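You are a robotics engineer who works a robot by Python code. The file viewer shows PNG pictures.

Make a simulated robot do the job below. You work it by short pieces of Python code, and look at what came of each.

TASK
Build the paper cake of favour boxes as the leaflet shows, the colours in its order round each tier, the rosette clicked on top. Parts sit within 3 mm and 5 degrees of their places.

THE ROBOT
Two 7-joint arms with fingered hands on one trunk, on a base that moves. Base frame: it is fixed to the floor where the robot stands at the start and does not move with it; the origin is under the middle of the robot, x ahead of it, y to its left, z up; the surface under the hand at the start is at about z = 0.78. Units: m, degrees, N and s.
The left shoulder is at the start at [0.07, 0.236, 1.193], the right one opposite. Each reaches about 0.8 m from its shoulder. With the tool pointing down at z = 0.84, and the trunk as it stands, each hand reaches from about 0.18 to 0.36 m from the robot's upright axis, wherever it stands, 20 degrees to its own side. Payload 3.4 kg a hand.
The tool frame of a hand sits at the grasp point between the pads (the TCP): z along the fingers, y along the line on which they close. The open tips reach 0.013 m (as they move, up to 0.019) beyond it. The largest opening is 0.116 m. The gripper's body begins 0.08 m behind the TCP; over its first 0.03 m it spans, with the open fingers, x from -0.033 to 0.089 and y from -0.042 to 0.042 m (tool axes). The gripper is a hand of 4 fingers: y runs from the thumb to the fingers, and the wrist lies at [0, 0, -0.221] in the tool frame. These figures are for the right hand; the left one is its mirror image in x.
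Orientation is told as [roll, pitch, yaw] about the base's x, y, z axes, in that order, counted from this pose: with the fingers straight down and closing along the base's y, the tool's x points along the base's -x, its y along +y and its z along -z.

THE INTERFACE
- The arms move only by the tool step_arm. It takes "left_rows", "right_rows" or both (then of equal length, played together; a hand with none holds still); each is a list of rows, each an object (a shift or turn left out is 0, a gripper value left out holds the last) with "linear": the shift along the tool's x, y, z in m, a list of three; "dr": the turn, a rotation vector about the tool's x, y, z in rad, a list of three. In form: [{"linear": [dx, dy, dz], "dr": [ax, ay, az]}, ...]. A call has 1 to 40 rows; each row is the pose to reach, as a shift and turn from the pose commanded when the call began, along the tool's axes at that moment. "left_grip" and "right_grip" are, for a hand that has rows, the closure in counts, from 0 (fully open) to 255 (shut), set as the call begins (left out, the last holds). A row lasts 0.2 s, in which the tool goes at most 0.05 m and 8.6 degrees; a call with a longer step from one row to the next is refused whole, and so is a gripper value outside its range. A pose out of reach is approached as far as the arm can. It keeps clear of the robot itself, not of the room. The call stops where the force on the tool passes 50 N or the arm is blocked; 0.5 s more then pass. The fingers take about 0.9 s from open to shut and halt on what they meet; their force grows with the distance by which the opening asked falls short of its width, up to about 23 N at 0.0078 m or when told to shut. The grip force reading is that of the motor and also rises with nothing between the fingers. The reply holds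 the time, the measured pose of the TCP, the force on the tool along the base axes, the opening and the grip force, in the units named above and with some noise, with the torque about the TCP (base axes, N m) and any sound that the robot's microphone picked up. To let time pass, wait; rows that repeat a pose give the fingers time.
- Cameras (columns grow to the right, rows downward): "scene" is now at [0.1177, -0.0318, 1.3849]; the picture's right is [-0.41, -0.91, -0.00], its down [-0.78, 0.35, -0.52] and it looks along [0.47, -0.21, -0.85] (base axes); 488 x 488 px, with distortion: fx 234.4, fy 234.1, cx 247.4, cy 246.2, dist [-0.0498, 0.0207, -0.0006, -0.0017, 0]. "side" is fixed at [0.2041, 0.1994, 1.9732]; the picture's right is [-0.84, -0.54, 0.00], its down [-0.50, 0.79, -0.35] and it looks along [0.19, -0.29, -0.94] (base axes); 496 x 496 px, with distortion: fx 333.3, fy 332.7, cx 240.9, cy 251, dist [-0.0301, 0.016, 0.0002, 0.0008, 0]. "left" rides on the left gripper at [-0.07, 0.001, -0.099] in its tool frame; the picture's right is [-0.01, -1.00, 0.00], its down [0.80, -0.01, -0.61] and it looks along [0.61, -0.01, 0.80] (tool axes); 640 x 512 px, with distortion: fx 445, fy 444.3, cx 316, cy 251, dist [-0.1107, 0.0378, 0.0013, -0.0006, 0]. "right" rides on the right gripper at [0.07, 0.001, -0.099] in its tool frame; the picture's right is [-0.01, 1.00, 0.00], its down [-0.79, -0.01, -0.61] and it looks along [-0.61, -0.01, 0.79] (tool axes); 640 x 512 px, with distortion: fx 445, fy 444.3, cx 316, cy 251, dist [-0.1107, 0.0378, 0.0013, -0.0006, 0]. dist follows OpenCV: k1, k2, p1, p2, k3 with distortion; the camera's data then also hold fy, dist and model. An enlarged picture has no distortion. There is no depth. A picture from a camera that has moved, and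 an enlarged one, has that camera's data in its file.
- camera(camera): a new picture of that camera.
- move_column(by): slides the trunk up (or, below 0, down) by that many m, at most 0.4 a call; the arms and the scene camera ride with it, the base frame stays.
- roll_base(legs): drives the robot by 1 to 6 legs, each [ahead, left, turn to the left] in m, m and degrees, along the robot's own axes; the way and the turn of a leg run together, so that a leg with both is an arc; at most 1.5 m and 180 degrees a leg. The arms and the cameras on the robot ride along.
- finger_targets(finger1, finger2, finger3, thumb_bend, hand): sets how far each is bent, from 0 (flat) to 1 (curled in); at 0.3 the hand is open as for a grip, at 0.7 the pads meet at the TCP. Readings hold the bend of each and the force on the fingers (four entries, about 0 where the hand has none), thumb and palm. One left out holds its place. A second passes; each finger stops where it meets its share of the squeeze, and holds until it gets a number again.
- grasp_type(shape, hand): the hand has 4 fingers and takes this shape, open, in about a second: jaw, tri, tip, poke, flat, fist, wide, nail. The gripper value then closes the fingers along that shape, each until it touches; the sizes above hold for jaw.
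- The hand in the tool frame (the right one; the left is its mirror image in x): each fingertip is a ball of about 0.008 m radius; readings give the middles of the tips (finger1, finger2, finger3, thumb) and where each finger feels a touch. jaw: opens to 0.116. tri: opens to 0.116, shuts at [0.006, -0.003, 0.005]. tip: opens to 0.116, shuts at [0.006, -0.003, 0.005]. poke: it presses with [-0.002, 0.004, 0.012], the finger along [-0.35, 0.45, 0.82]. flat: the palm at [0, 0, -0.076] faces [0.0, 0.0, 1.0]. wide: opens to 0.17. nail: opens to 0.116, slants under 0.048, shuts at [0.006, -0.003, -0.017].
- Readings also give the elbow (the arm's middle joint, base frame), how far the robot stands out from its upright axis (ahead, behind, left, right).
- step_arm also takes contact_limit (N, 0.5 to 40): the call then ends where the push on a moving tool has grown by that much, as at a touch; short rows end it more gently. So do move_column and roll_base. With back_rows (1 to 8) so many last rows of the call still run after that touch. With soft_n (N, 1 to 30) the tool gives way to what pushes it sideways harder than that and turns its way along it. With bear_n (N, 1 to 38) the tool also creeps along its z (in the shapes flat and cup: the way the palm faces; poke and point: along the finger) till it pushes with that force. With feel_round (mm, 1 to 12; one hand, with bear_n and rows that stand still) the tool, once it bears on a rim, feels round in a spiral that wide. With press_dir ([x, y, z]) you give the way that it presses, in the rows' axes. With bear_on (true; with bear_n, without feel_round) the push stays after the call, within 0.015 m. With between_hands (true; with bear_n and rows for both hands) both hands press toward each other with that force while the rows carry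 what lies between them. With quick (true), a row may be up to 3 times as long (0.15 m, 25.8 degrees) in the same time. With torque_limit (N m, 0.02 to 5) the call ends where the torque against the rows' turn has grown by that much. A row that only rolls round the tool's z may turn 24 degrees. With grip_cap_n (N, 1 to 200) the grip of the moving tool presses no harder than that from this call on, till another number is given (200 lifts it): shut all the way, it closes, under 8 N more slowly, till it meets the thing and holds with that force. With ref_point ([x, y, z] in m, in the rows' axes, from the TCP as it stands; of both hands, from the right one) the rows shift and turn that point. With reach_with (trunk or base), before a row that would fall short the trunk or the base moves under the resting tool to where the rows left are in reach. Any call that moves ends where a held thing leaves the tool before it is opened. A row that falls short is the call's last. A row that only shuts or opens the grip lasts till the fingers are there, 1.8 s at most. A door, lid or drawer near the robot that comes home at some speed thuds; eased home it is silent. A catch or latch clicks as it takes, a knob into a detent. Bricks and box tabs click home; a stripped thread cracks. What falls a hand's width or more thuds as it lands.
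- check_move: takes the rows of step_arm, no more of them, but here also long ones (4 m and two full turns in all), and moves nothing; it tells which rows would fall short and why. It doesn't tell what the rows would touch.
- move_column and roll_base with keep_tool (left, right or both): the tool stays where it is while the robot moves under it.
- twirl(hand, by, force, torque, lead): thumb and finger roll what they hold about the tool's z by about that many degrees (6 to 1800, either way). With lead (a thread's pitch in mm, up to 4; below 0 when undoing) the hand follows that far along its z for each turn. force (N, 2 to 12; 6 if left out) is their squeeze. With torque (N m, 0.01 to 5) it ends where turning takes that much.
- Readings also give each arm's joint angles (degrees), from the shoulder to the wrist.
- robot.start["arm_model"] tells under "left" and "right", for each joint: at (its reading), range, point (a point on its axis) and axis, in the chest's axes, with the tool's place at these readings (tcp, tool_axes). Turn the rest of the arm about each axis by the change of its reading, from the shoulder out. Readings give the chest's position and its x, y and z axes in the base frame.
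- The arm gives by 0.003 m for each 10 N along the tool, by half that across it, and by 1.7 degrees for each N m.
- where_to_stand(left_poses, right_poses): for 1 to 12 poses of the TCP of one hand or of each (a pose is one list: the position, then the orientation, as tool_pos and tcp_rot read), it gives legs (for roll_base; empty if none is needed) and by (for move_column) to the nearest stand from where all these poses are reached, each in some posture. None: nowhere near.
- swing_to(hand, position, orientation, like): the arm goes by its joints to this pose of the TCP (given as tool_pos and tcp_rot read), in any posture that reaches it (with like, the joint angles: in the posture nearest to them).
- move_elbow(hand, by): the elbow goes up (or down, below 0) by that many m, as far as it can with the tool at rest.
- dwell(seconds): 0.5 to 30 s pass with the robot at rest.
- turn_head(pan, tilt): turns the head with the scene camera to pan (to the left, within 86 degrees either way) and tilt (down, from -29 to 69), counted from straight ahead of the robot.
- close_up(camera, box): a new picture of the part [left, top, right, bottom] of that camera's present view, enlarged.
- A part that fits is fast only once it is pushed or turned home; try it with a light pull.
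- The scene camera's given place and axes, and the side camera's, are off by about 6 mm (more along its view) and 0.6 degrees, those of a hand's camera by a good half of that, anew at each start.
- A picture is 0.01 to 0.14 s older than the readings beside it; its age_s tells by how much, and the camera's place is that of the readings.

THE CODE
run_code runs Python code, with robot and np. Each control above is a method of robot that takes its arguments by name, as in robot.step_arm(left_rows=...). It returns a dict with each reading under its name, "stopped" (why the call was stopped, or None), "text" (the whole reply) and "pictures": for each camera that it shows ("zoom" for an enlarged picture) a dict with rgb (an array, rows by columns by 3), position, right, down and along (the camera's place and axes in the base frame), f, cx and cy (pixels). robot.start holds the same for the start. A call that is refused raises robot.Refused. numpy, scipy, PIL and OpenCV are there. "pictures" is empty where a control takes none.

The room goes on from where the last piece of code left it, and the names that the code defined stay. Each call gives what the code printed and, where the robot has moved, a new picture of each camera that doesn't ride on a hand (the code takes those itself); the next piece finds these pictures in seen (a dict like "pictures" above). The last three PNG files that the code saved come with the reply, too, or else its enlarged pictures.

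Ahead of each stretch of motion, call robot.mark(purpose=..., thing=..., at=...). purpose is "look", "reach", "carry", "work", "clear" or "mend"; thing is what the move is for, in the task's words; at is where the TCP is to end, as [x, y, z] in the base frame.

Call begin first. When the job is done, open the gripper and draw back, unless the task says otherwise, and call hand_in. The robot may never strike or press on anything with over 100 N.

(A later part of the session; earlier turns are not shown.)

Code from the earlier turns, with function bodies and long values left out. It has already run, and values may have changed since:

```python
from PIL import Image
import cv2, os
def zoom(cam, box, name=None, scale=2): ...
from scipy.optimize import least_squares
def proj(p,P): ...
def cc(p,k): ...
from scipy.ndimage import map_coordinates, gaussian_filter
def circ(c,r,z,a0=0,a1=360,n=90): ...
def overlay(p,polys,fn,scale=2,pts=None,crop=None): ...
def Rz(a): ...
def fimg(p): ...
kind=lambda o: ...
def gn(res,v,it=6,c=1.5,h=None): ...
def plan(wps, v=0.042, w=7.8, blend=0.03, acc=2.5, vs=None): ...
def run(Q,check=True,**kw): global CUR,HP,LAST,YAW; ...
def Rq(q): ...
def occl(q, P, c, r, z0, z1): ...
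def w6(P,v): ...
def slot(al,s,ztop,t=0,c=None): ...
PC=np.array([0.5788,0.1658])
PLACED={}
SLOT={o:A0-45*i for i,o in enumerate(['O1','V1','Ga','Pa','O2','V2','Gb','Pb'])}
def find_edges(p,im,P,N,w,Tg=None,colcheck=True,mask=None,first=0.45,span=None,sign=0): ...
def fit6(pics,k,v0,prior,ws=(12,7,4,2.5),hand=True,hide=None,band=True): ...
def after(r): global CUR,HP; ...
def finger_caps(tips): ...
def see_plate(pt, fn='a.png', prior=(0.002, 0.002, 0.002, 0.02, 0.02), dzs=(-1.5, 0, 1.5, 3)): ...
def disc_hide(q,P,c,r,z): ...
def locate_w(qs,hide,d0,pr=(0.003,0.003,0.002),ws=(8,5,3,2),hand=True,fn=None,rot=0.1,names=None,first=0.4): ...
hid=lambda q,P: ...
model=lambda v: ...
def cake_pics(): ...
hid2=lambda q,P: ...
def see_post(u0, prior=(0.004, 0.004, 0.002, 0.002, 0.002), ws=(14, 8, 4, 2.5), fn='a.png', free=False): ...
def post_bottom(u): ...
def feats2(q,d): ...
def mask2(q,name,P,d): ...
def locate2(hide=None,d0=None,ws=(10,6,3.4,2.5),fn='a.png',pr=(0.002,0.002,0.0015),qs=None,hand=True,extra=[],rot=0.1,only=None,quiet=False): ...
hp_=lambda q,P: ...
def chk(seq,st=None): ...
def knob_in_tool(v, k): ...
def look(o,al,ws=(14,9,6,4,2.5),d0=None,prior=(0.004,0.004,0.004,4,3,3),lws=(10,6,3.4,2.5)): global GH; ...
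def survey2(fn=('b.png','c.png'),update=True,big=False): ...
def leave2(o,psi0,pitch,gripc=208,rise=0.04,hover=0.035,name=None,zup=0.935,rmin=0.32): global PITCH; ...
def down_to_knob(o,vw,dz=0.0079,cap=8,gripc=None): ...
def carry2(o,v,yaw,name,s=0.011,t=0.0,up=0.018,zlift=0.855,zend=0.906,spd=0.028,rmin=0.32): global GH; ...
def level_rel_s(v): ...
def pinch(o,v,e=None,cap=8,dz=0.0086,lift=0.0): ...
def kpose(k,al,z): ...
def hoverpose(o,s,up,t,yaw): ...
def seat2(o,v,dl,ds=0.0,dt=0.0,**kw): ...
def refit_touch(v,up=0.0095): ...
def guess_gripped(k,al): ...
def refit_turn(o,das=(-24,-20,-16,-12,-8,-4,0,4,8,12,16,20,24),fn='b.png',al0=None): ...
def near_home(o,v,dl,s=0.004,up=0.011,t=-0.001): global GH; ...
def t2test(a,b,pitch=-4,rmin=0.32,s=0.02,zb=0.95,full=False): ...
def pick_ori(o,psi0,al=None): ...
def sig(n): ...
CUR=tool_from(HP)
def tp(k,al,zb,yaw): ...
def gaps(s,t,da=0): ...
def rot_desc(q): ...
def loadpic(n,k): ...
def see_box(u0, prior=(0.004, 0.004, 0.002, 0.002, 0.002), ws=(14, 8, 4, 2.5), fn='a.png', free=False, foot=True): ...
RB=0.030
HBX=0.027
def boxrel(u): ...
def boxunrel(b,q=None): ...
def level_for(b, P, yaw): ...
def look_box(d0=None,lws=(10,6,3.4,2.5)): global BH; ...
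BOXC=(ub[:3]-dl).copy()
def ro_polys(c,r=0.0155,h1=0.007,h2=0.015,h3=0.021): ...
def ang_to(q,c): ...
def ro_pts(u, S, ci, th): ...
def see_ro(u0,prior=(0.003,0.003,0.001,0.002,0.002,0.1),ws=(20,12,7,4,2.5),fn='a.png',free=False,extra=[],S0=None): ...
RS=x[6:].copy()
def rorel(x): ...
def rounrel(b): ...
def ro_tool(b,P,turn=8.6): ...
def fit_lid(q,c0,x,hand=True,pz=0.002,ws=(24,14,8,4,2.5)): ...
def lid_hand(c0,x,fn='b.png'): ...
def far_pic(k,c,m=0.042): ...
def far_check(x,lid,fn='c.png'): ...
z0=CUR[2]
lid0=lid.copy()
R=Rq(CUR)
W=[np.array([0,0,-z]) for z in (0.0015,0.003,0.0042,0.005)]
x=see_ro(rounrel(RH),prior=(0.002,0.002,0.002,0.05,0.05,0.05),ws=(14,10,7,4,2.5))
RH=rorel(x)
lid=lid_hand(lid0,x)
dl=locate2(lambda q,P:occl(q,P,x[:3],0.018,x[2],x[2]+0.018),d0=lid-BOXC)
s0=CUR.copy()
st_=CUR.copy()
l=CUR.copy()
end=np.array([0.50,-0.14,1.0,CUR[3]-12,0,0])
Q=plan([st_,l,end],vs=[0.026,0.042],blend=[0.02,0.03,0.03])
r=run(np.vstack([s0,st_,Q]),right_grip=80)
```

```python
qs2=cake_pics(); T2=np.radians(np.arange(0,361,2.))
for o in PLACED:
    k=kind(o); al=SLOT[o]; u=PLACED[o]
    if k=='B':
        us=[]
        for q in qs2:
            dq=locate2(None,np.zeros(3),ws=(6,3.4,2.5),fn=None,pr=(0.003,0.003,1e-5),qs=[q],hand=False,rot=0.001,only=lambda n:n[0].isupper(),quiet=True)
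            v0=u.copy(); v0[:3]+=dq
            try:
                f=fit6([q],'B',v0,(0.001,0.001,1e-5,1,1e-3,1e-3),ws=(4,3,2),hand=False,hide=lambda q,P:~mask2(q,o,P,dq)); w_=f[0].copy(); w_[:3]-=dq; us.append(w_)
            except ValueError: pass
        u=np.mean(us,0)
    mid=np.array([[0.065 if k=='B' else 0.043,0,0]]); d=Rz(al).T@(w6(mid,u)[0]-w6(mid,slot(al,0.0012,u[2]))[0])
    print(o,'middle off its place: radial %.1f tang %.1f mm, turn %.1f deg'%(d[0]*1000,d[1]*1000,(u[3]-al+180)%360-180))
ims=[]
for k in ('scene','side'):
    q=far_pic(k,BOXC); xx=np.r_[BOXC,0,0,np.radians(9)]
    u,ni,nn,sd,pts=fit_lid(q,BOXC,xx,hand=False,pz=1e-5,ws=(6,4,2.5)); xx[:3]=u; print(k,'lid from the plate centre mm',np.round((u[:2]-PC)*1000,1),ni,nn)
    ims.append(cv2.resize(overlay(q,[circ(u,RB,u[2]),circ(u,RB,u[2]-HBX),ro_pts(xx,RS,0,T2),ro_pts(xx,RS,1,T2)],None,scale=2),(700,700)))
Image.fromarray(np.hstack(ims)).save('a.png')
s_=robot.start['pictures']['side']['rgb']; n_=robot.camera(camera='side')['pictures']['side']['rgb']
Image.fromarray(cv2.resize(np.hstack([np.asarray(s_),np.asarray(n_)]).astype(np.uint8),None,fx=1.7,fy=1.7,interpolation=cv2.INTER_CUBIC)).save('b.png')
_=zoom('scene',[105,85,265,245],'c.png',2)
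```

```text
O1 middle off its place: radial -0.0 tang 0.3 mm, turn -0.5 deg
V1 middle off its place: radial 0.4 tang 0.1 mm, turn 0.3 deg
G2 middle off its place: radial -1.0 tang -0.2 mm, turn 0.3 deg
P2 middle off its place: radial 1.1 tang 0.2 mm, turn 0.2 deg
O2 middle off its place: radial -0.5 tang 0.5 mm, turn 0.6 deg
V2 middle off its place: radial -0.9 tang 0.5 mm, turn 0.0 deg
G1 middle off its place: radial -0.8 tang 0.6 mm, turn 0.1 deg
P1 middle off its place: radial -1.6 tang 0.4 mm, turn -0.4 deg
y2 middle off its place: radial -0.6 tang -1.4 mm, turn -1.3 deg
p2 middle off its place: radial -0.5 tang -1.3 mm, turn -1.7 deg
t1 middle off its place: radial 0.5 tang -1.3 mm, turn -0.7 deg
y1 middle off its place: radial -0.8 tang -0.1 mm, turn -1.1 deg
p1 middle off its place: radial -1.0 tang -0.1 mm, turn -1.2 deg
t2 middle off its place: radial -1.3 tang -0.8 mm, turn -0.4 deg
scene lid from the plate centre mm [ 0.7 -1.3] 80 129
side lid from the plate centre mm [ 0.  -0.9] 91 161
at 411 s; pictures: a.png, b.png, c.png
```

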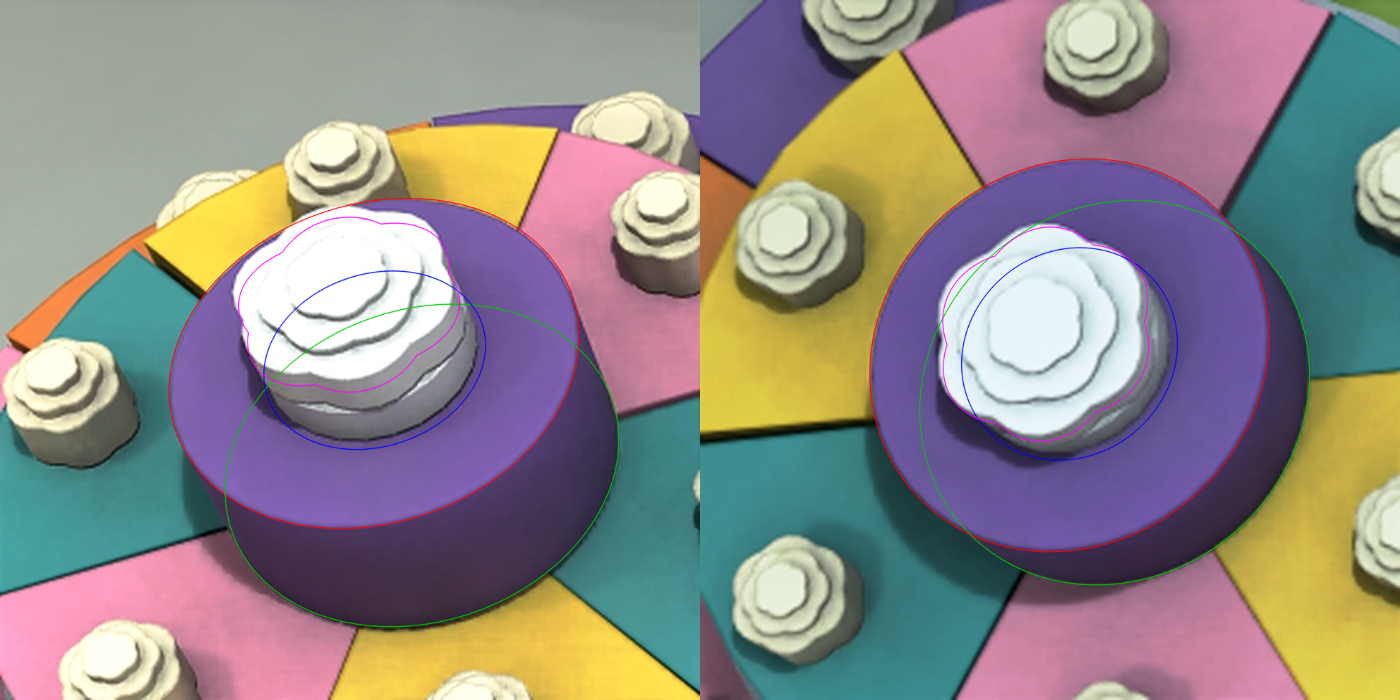

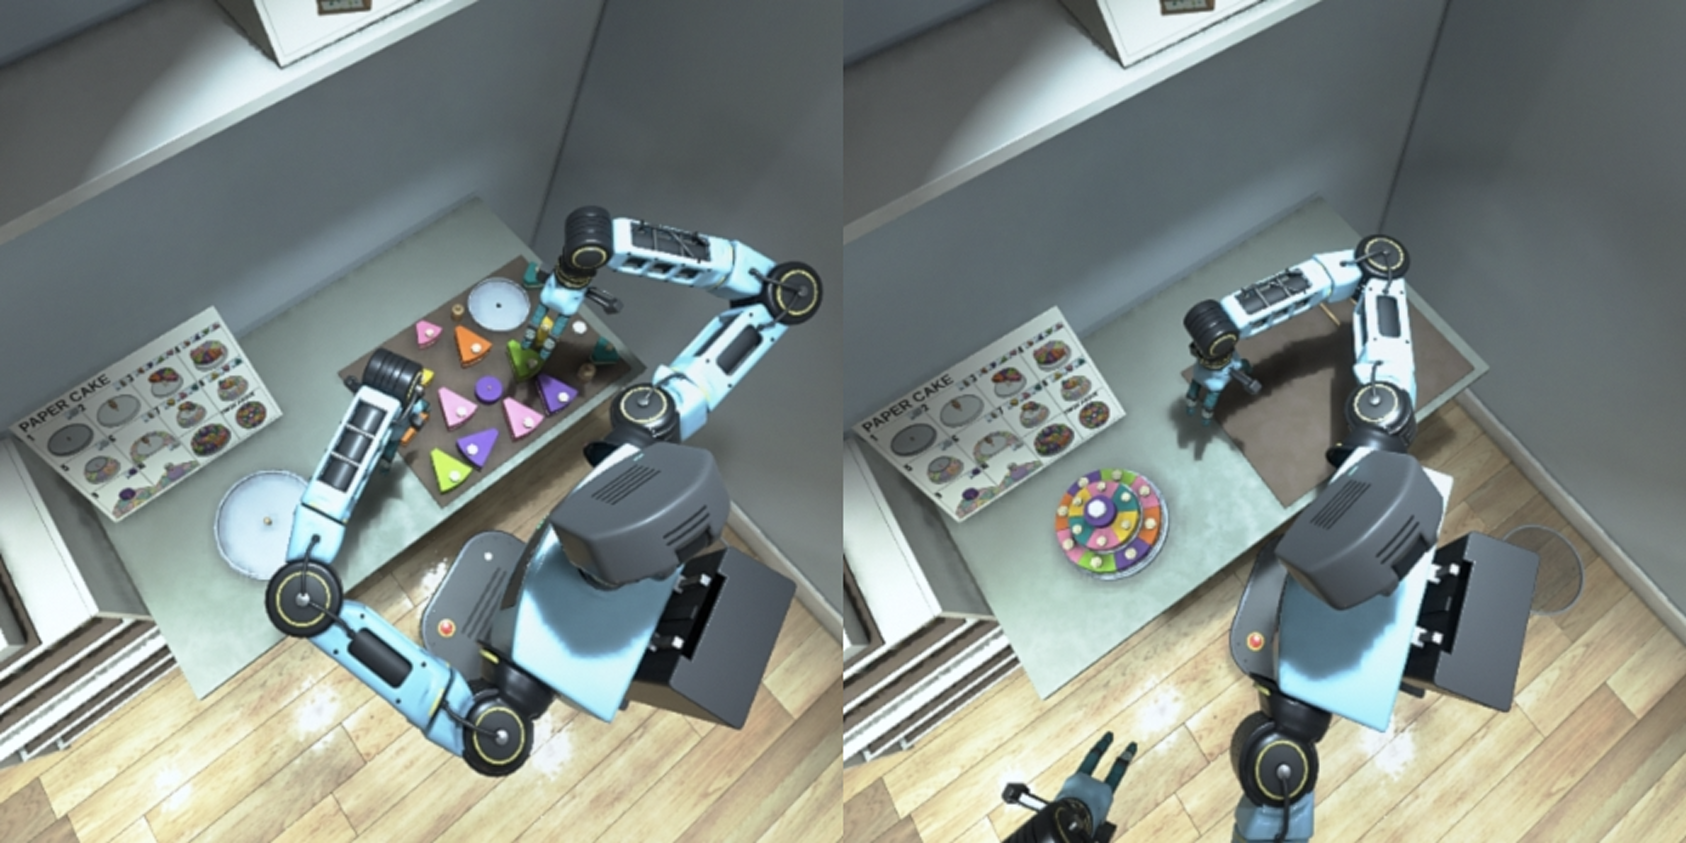

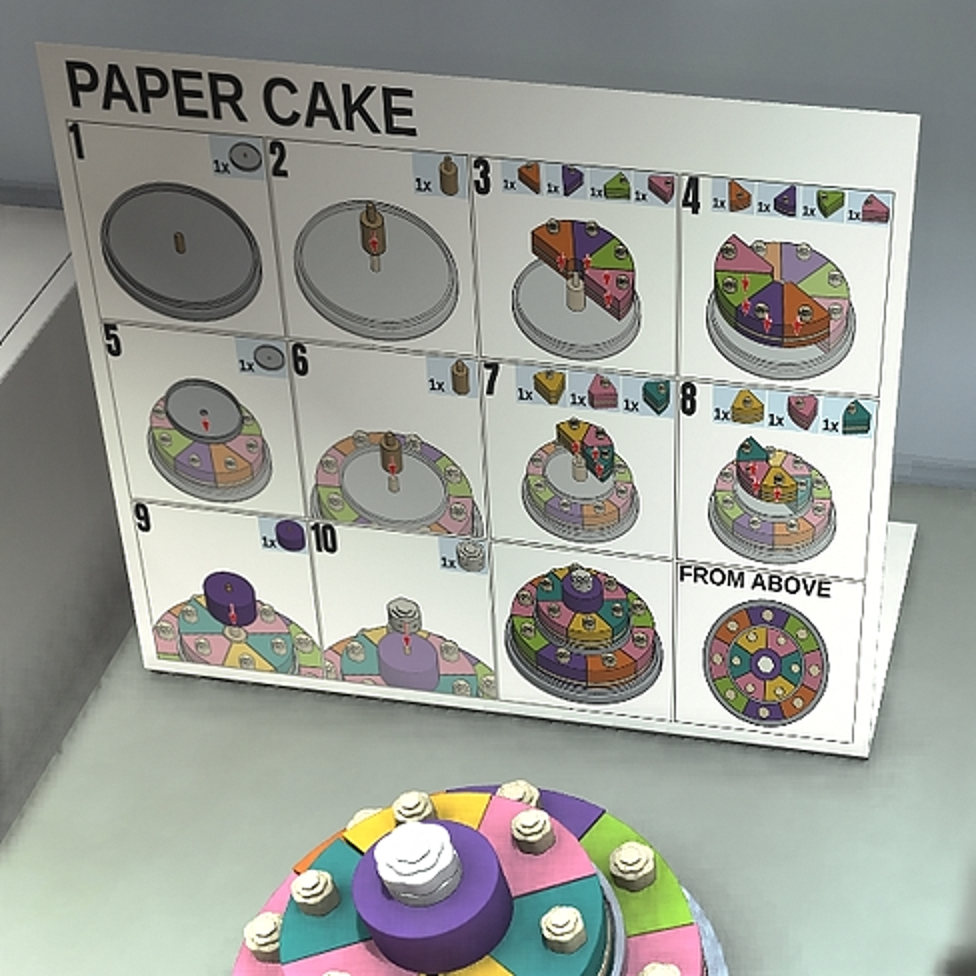

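```python
def tight(k,c,m=0.034):
    full=cc(robot.camera(camera=k)['pictures'][k],k); uv=proj(full,np.vstack([circ(c,m,c[2]-0.027),circ(c,m,c[2]),circ(c,0.02,c[2]+0.022)])); lo=uv.min(0); hi=uv.max(0)+1
    return cc(zoom(k,[int(lo[0]),int(lo[1]),int(hi[0]),int(hi[1])]),k)
QQ=[tight(k,BOXC) for k in ('scene','side')]
an=np.radians(np.arange(0,360,3.)); N=np.c_[np.cos(an),np.sin(an),0*an]; TH=np.radians(np.arange(0,360,4.)+2)
# unknowns: lid xy in scene, lid xy in side, rosette offset xyz, R, h1, RB
y=np.r_[BOXC[:2],BOXC[:2],0.0005,0,0.002,0.0161,0.0138,0.030]; y0=y.copy(); pr=np.r_[[0.003]*4,0.003,0.003,0.004,0.0005,0.001,0.0005]
def Pts(y,ic,nm,a):
    c=np.r_[y[2*ic:2*ic+2],BOXC[2]]
    if nm=='lid': return c+np.c_[np.cos(a),np.sin(a),0*a]*y[9]
    if nm=='boxfoot': return c+np.c_[np.cos(a),np.sin(a),0*a]*y[9]-[0,0,HBX]
    S=RS.copy(); S[0]=y[7]; S[1]=y[8]; return ro_pts(np.r_[c+y[4:7],0,0,np.radians(9)],S,0 if nm=='foot' else 1,a)
for w in (9,6,4,3):
    M=[]
    for ic,q in enumerate(QQ):
        for nm,a in (('lid',an),('boxfoot',an),('foot',TH),('lobes',TH)):
            P=Pts(y,ic,nm,a); Tg=Pts(y,ic,nm,a+1e-3)-Pts(y,ic,nm,a-1e-3); Tg/=np.linalg.norm(Tg,axis=1)[:,None]; Nn=np.cross(Tg,[0,0,1.])
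            D=q['position']-P; D[:,2]=0; fac=(D*Nn).sum(1)/np.linalg.norm(D,axis=1); m=np.ones(len(a),bool)
            if nm=='lid': m&=~occl(q,P,Pts(y,ic,'foot',TH).mean(0),0.0185,BOXC[2],BOXC[2]+0.019)
            if nm in('foot','boxfoot'): m&=fac>0.35
            if nm=='lobes': m&=np.abs(np.cos(3*a))>0.3
            e,n,ok=find_edges(q,fimg(q),P,Nn,w,Tg=Tg,colcheck=False,first=0.9,mask=m)
            if ok.sum()>3: M.append((ic,nm,a[ok],e[ok],n[ok]))
    def res(z):
        r=np.concatenate([((proj(QQ[ic],Pts(z,ic,nm,a))-e)*n).sum(1)/1.0 for ic,nm,a,e,n in M]); return np.r_[r,(z-y0)/pr],len(r)
    y,r_,cov=gn(res,y,c=max(1,w/2))
print('offset mm',np.round(y[4:7]*1000,2),'R,h1,RB',np.round(y[7:]*1000,2),'sd',np.round(np.sqrt(np.diag(cov))[4:]*1000,2),(np.abs(r_)<2).mean())
Image.fromarray(np.hstack([cv2.resize(overlay(q,[Pts(y,ic,nm,T2) for nm in ('lid','boxfoot','foot','lobes')],None,scale=2,pts=np.vstack([m[3] for m in M if m[0]==ic])),(850,850)) for ic,q in enumerate(QQ)])).save('a.png')
ql=zoom('scene',[193,175,207,189],'b.png',2)
```

```text
offset mm [0.11 0.1  2.28] R,h1,RB [15.94 14.42 29.82] sd [0.07 0.03 0.12 0.02 0.07 0.01] 0.9210526315789473
at 411 s; pictures: a.png, b.png
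```

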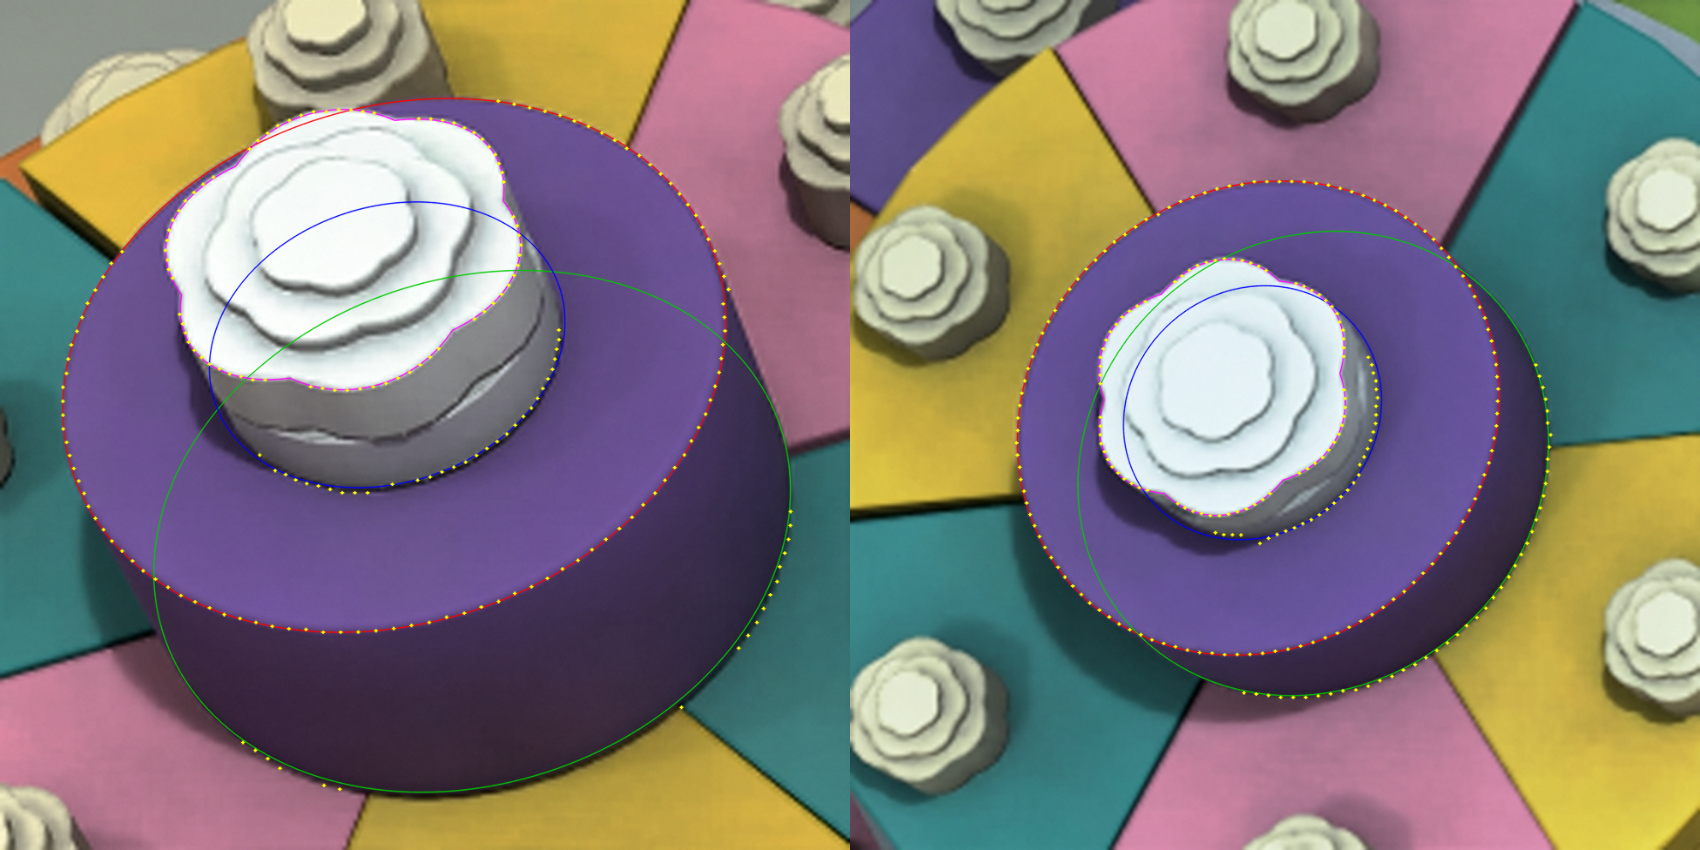

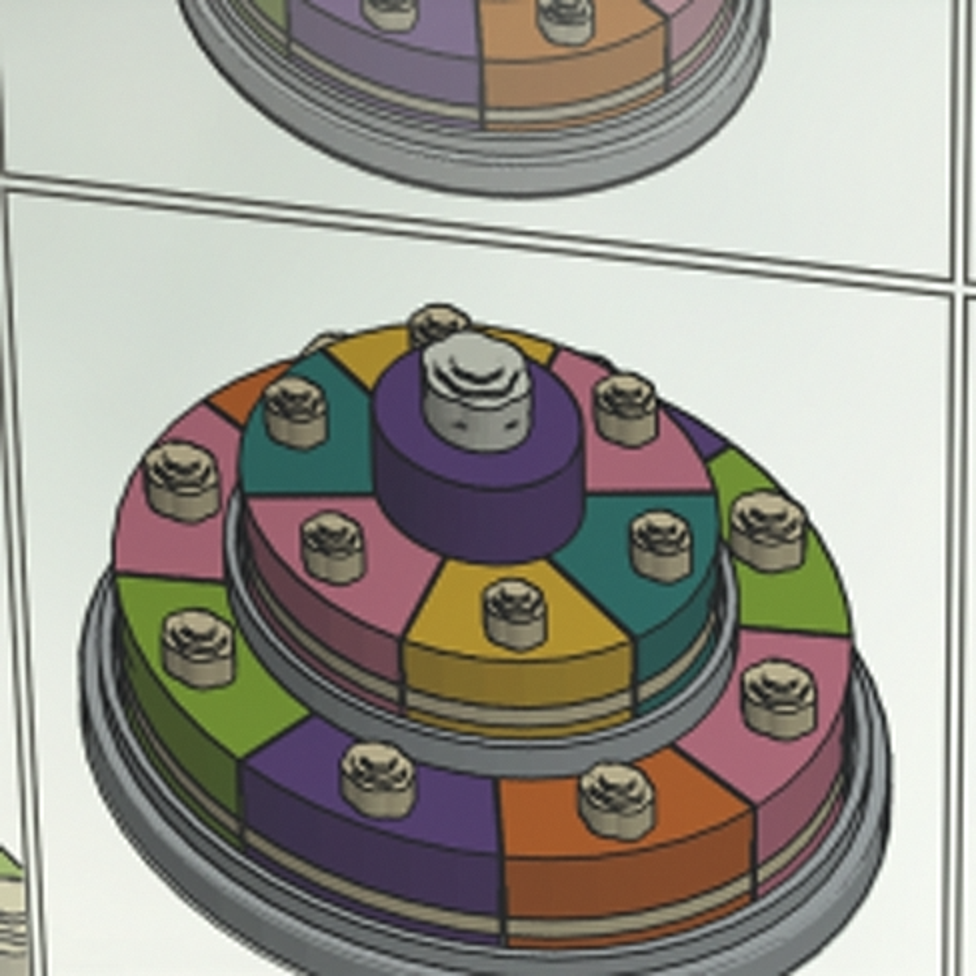

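```python
g=gaussian_filter(np.asarray(ql['rgb']).astype(np.float32).max(2),0.5); print(g.shape)
im=np.asarray(ql['rgb']).astype(np.uint8); x0,y0_,sc=170,150,7
big=cv2.resize(im[y0_:y0_+145,x0:x0+140],None,fx=sc,fy=sc,interpolation=cv2.INTER_CUBIC)
def darkline(c,A,r,a0,a1,off=np.zeros(2),w=2.5):
    pts=[]
    for t in np.radians(np.arange(a0,a1,4.)):
        p=c+off+A@[np.cos(t),np.sin(t)]*r; tg=A@[-np.sin(t),np.cos(t)]; n=np.array([tg[1],-tg[0]]); n/=np.linalg.norm(n); s=np.arange(-w,w+.01,0.1)
        vals=map_coordinates(g,[p[1]+s*n[1],p[0]+s*n[0]],order=3); i=np.argmin(vals)
        if 0<i<len(s)-1: pts.append(p+s[i]*n)
    return np.array(pts)
par=np.array([239,205.5,1.74,0.0,1.29,1.0,37.0])
for it in range(4):
    c=par[:2]; A=np.array([[par[2],0],[par[3],par[4]]]); off=par[5:7]
    P1=darkline(c,A,30,-52,228); P2=darkline(c,A,30,25,155,off)
    def res(z):
        Ai=np.linalg.inv([[z[2],0],[z[3],z[4]]]); return np.r_[np.linalg.norm((P1-z[:2])@Ai.T,axis=1)-30,np.linalg.norm((P2-z[:2]-z[5:7])@Ai.T,axis=1)-30]
    par=least_squares(res,par,loss='soft_l1',f_scale=0.2).x
c=par[:2]; A=np.array([[par[2],0],[par[3],par[4]]]); off=par[5:7]; print(np.round(par,3),np.median(np.abs(res(par))))
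P3=darkline(c,A,16,30,150,-off/27*1.0,w=3.5); Ai=np.linalg.inv(A)
gap=least_squares(lambda z:np.linalg.norm((P3-c+off/27*z[0])@Ai.T,axis=1)-16.04,[1.0],loss='soft_l1',f_scale=0.2).x; print('gap in the leaflet mm',gap)
for P,col in ((P1,(255,255,0)),(P2,(0,255,0)),(P3,(255,0,0))):
    for p in P: cv2.circle(big,(int((p[0]-x0+.5)*sc),int((p[1]-y0_+.5)*sc)),2,col,-1)
for gg,col in ((0,(0,255,255)),(2.3,(255,0,255))):
    t=np.radians(np.arange(0,181,3.)); P=c-off/27*gg+np.c_[np.cos(t),np.sin(t)]@A.T*16.04; cv2.polylines(big,[((P-[x0,y0_]+.5)*sc).astype(np.int32)],False,col,1,cv2.LINE_AA)
Image.fromarray(big).save('a.png')
```

```text
(488, 488)
[238.217 208.153   1.759   0.212   1.192   1.367  36.798] 0.15411287815060248
gap in the leaflet mm [1.2115]
at 411 s; pictures: a.png
```

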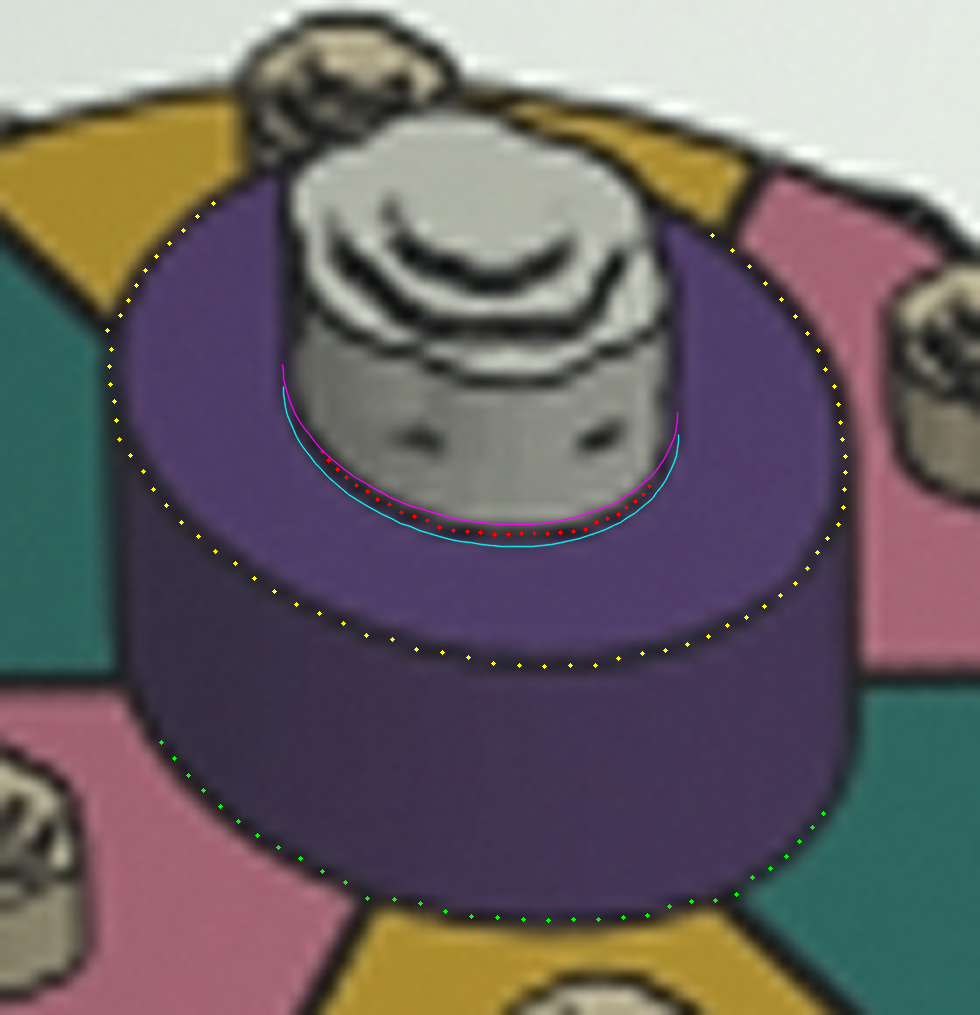

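Request:
hand_in()

```text
Handed in.
```

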